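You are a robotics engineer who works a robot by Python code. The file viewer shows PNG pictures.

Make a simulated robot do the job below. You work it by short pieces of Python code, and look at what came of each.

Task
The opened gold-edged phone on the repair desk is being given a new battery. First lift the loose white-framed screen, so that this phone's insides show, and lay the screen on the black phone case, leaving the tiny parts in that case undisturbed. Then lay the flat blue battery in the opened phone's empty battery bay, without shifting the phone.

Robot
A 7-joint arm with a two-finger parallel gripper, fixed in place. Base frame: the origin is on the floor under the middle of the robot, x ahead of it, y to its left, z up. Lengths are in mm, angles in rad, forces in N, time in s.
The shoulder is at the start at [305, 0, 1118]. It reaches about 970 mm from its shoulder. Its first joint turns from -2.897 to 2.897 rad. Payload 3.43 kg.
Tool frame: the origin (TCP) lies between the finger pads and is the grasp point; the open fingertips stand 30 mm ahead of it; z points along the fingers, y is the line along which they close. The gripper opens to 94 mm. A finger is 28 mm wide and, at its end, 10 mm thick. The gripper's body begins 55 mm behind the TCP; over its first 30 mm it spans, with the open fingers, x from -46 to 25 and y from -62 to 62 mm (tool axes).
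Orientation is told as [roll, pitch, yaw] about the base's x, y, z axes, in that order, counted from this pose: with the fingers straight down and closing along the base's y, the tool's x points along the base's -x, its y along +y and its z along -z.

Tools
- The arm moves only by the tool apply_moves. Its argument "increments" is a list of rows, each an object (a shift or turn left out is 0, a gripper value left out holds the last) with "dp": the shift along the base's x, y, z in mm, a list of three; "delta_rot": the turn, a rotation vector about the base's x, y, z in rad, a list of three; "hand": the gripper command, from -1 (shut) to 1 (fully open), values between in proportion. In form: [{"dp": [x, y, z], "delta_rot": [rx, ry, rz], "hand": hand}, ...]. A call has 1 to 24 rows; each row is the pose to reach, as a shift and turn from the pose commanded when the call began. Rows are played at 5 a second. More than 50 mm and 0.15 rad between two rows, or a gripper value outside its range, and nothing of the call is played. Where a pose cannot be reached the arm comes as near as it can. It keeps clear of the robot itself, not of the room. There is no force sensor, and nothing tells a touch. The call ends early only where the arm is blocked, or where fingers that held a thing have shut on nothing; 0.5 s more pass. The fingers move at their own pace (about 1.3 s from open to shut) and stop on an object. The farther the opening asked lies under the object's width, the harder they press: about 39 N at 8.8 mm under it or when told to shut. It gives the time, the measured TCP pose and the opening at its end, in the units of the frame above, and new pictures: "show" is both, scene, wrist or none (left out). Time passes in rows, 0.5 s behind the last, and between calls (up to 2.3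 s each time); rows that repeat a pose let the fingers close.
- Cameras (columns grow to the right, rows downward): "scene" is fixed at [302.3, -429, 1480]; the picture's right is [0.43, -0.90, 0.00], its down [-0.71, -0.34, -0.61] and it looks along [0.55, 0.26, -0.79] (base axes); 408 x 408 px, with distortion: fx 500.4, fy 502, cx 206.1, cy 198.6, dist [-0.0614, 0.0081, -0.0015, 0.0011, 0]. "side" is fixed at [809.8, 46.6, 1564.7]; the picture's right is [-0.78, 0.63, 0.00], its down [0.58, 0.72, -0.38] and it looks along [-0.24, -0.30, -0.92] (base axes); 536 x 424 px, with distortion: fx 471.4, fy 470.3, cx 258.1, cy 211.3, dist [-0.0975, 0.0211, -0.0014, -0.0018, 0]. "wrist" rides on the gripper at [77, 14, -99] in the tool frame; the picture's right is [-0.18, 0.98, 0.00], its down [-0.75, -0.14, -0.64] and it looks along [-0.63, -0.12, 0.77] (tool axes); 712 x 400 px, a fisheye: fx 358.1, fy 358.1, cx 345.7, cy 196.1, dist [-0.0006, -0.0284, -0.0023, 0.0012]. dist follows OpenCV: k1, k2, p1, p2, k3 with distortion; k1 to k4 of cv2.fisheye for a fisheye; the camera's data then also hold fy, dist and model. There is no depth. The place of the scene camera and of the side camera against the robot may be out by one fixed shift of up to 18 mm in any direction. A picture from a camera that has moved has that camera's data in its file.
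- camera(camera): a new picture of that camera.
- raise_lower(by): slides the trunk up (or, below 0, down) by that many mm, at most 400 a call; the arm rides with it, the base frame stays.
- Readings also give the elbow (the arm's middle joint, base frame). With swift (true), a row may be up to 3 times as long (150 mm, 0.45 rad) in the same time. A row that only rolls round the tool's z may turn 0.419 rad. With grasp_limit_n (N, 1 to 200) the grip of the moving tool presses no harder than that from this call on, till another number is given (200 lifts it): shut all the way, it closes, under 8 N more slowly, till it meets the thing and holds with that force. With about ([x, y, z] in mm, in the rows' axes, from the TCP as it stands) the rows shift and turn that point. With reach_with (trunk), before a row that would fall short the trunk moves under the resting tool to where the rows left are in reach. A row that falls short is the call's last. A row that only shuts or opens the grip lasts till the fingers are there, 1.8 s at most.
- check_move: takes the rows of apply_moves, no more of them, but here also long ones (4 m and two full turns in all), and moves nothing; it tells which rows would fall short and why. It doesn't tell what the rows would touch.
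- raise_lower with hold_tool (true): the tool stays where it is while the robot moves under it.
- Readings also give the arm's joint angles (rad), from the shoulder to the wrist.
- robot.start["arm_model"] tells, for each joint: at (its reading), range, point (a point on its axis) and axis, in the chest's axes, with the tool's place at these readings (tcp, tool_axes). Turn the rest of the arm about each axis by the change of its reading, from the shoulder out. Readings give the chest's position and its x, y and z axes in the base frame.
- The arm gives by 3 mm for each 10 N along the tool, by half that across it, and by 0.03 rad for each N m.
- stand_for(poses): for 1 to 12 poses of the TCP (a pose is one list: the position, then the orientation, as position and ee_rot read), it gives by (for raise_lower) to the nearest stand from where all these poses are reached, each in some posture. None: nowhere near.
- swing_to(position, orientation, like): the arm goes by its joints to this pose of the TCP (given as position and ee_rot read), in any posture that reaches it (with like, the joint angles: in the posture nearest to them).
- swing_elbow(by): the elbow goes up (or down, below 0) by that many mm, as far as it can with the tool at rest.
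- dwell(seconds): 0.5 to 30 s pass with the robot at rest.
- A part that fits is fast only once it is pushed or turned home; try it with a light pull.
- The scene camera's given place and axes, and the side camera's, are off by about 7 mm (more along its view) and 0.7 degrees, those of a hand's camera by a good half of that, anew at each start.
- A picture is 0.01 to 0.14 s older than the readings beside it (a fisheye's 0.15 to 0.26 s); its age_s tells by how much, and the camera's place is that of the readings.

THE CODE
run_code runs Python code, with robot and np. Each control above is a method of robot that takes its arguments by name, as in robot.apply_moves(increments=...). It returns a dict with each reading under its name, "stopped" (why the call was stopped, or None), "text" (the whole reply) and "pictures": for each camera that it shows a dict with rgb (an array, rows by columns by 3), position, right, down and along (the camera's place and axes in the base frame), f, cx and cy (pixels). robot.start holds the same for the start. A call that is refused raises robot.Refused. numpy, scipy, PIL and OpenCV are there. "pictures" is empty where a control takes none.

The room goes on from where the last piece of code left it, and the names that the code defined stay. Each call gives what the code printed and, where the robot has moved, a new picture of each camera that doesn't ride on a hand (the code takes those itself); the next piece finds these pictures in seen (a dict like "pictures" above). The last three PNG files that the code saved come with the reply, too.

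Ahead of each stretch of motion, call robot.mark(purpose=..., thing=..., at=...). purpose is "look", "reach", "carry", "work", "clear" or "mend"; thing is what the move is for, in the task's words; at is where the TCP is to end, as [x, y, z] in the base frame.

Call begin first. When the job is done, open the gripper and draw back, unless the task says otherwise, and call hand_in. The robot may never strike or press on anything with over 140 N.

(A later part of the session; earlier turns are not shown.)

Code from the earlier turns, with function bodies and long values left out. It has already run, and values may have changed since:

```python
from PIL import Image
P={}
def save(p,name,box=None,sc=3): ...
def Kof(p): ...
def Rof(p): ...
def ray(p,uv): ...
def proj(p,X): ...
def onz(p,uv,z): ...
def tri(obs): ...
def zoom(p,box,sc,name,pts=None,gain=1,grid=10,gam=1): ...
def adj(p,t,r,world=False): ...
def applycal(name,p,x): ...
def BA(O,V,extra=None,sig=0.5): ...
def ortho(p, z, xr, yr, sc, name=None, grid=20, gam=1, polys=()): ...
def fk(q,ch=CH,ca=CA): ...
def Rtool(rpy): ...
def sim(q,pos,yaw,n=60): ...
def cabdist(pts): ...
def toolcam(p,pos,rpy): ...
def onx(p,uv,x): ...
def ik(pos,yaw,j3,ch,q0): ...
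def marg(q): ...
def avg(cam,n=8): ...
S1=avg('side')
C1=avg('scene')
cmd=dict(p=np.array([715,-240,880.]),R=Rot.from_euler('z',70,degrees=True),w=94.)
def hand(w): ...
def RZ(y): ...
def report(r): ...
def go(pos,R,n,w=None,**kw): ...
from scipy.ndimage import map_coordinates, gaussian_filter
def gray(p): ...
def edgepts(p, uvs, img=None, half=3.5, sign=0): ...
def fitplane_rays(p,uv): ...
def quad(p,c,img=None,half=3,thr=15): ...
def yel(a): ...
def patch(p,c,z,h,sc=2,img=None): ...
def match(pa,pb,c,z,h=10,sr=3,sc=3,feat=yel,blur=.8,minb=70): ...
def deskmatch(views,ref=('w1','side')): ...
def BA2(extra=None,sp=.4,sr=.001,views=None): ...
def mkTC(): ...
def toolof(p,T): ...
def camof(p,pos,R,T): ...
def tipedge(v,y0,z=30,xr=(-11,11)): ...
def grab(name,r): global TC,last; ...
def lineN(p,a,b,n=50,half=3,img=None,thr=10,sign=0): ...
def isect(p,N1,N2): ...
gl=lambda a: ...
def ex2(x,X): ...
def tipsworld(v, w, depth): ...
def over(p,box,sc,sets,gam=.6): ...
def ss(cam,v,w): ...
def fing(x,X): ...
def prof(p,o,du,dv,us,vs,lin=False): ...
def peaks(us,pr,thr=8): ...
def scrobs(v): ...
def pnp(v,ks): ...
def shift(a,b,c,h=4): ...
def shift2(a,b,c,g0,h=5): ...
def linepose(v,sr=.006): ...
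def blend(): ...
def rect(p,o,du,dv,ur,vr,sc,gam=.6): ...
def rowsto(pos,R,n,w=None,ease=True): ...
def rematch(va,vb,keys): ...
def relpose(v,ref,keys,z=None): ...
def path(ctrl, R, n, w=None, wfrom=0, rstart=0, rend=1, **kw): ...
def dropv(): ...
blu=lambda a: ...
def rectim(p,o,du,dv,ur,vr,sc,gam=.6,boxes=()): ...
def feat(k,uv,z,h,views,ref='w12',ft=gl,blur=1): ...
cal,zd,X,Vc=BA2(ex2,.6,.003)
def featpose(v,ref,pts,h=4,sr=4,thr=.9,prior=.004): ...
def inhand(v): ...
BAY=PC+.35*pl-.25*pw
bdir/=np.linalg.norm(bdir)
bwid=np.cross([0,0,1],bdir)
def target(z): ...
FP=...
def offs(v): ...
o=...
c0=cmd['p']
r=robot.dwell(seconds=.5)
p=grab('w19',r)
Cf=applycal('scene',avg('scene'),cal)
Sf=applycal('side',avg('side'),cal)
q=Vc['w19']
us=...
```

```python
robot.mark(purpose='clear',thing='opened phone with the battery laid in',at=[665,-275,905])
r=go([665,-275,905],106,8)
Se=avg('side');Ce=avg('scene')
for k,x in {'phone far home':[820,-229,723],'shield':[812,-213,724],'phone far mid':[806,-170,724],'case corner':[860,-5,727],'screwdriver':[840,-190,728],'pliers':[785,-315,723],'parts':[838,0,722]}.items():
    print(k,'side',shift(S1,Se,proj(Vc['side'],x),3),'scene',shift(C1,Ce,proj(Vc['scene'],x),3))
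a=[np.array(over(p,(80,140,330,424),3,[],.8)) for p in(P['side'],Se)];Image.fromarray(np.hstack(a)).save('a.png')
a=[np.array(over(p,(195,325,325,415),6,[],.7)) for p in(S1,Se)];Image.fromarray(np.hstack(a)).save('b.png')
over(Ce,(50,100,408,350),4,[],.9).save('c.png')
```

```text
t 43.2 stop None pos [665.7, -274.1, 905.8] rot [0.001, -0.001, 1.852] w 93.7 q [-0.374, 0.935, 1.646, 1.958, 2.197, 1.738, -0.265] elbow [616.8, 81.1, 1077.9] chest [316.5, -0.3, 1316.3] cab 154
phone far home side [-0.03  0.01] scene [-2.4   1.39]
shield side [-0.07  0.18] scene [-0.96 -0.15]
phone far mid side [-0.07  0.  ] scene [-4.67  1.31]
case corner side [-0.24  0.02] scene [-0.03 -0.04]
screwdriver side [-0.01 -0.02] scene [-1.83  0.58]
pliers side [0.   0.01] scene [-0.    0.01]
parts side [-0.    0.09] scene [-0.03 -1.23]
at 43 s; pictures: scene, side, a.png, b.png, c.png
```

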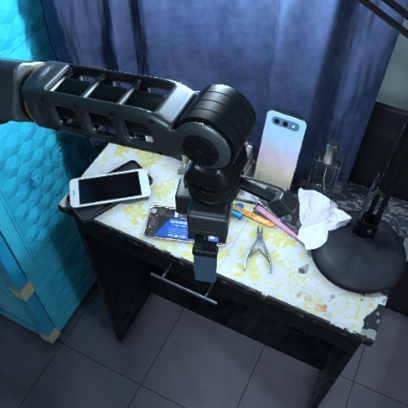

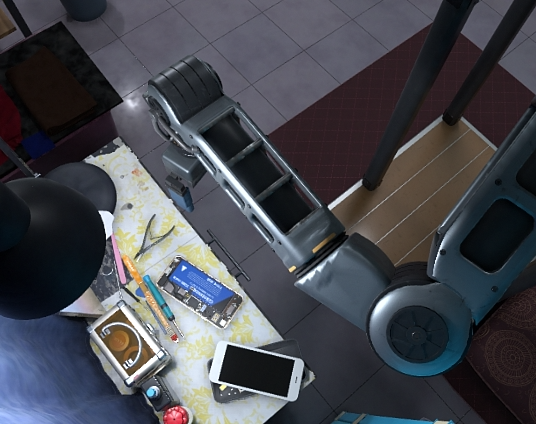

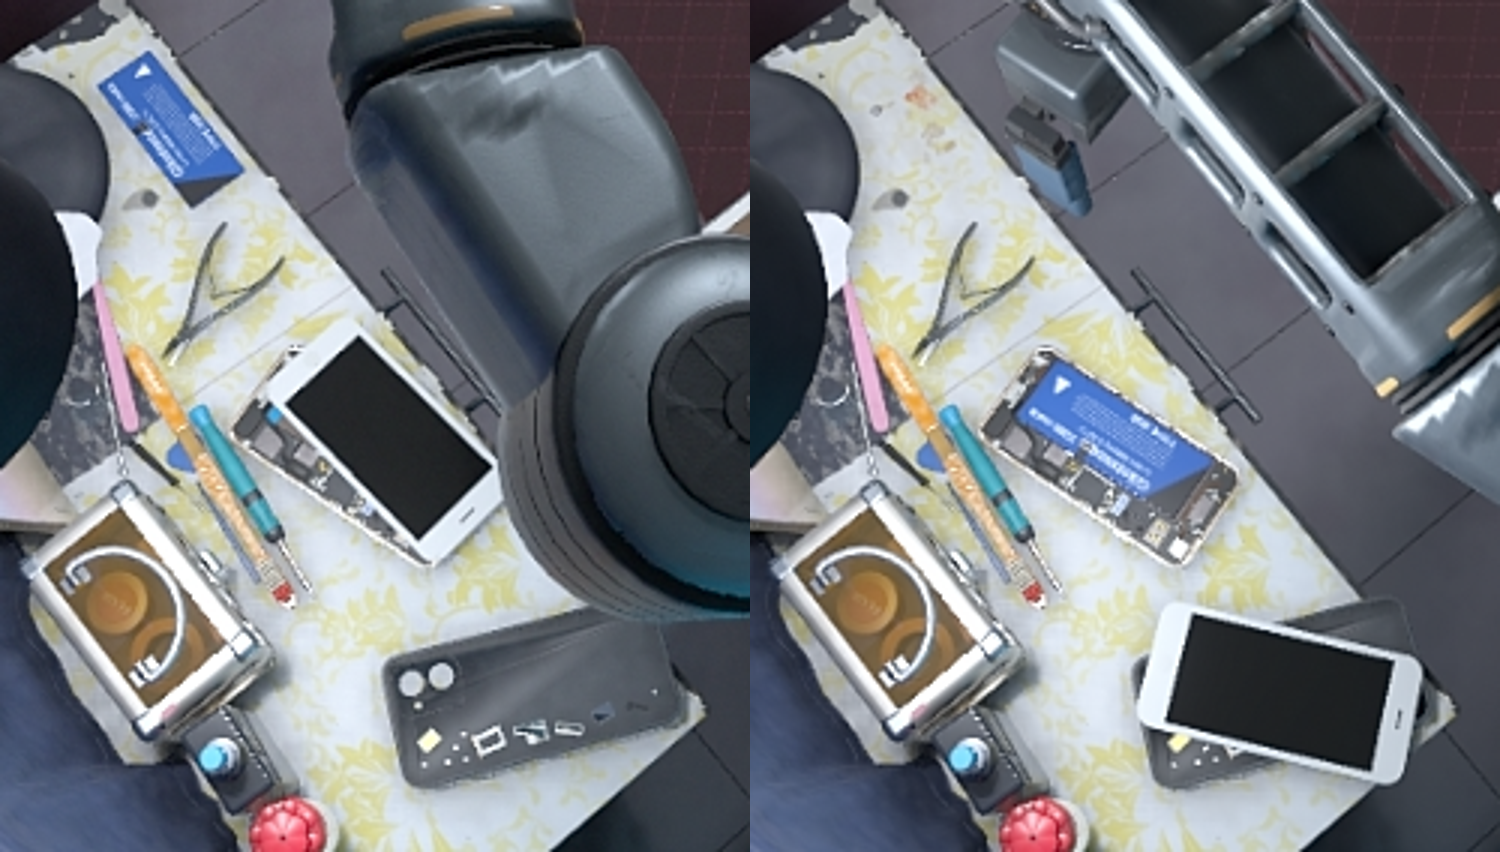

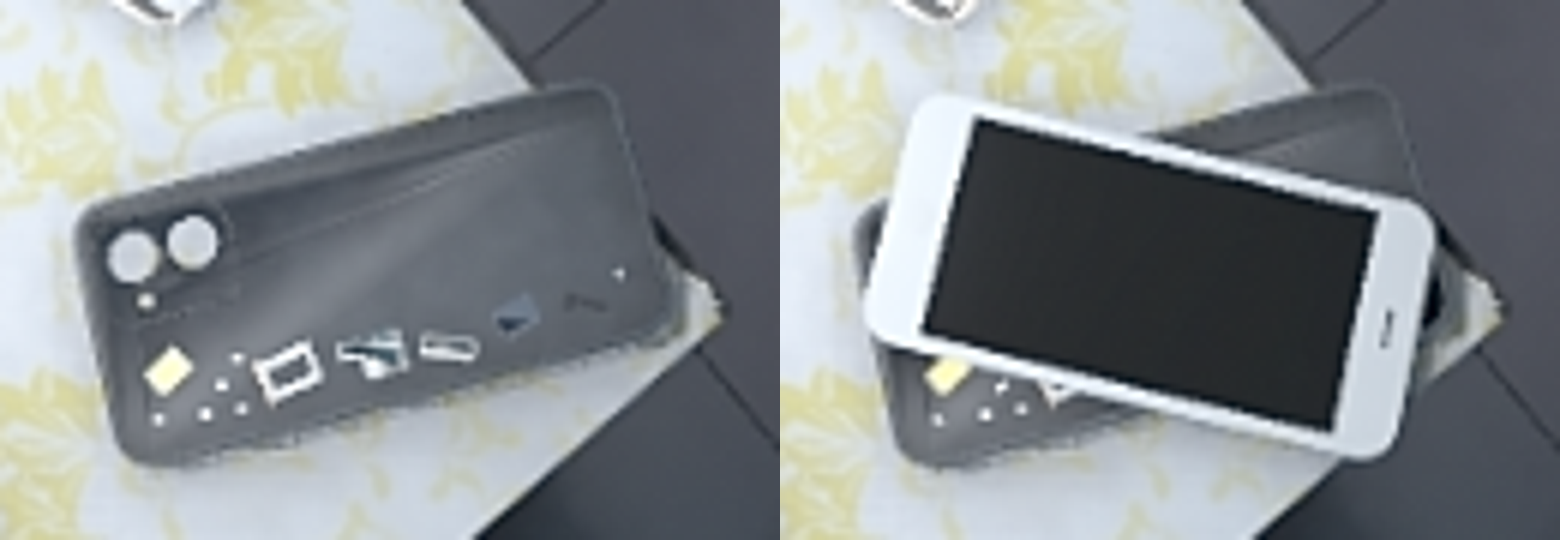

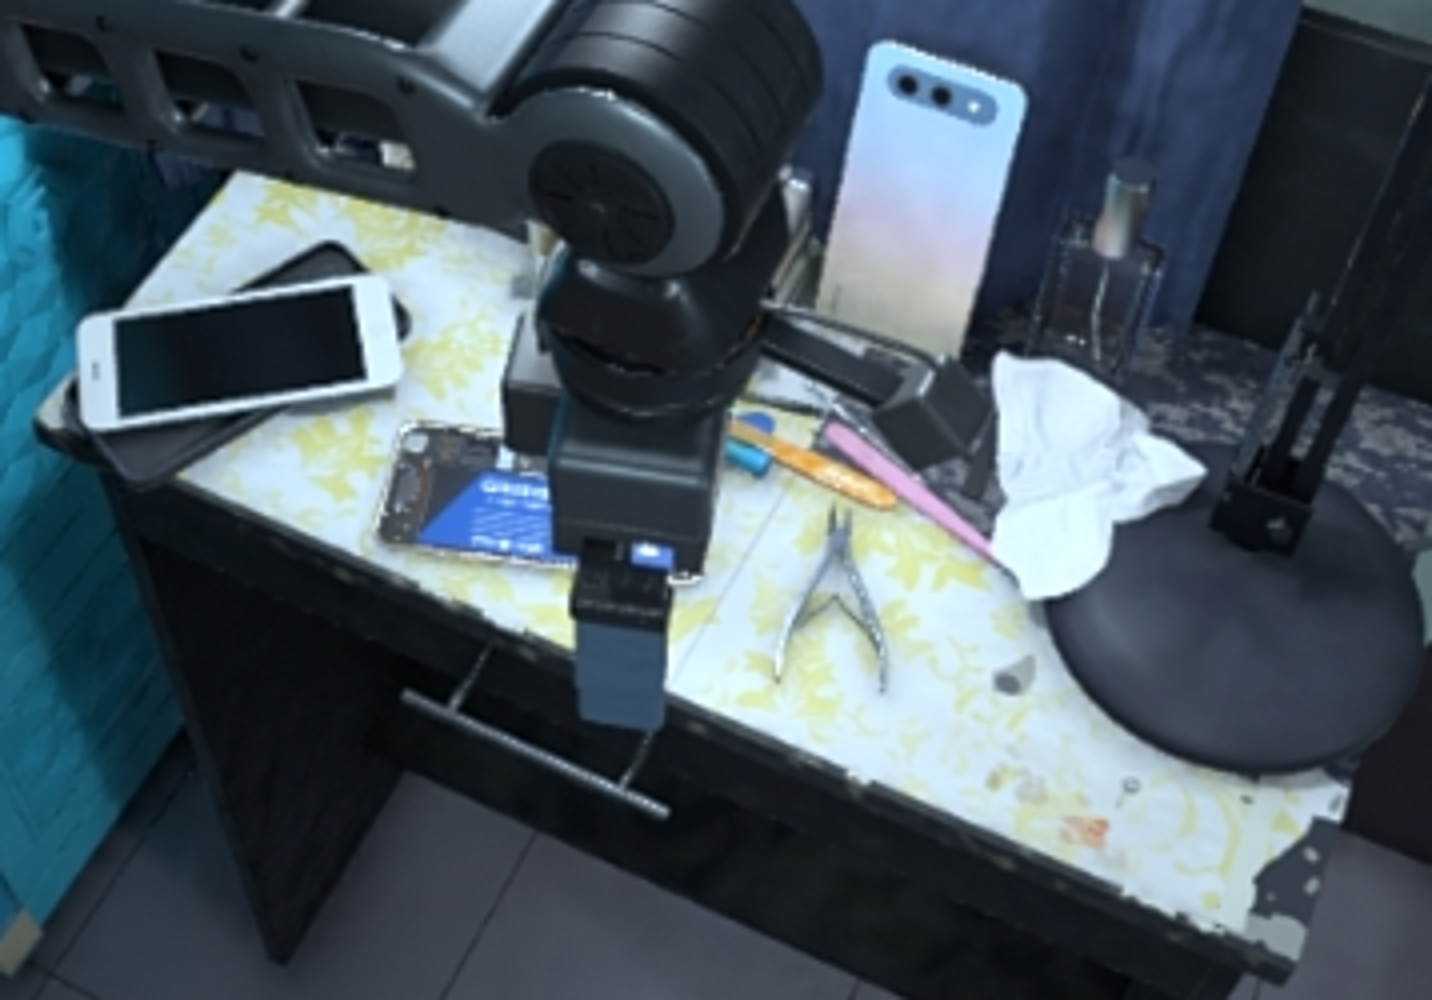

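Request:
hand_in()

```text
Handed in.
```

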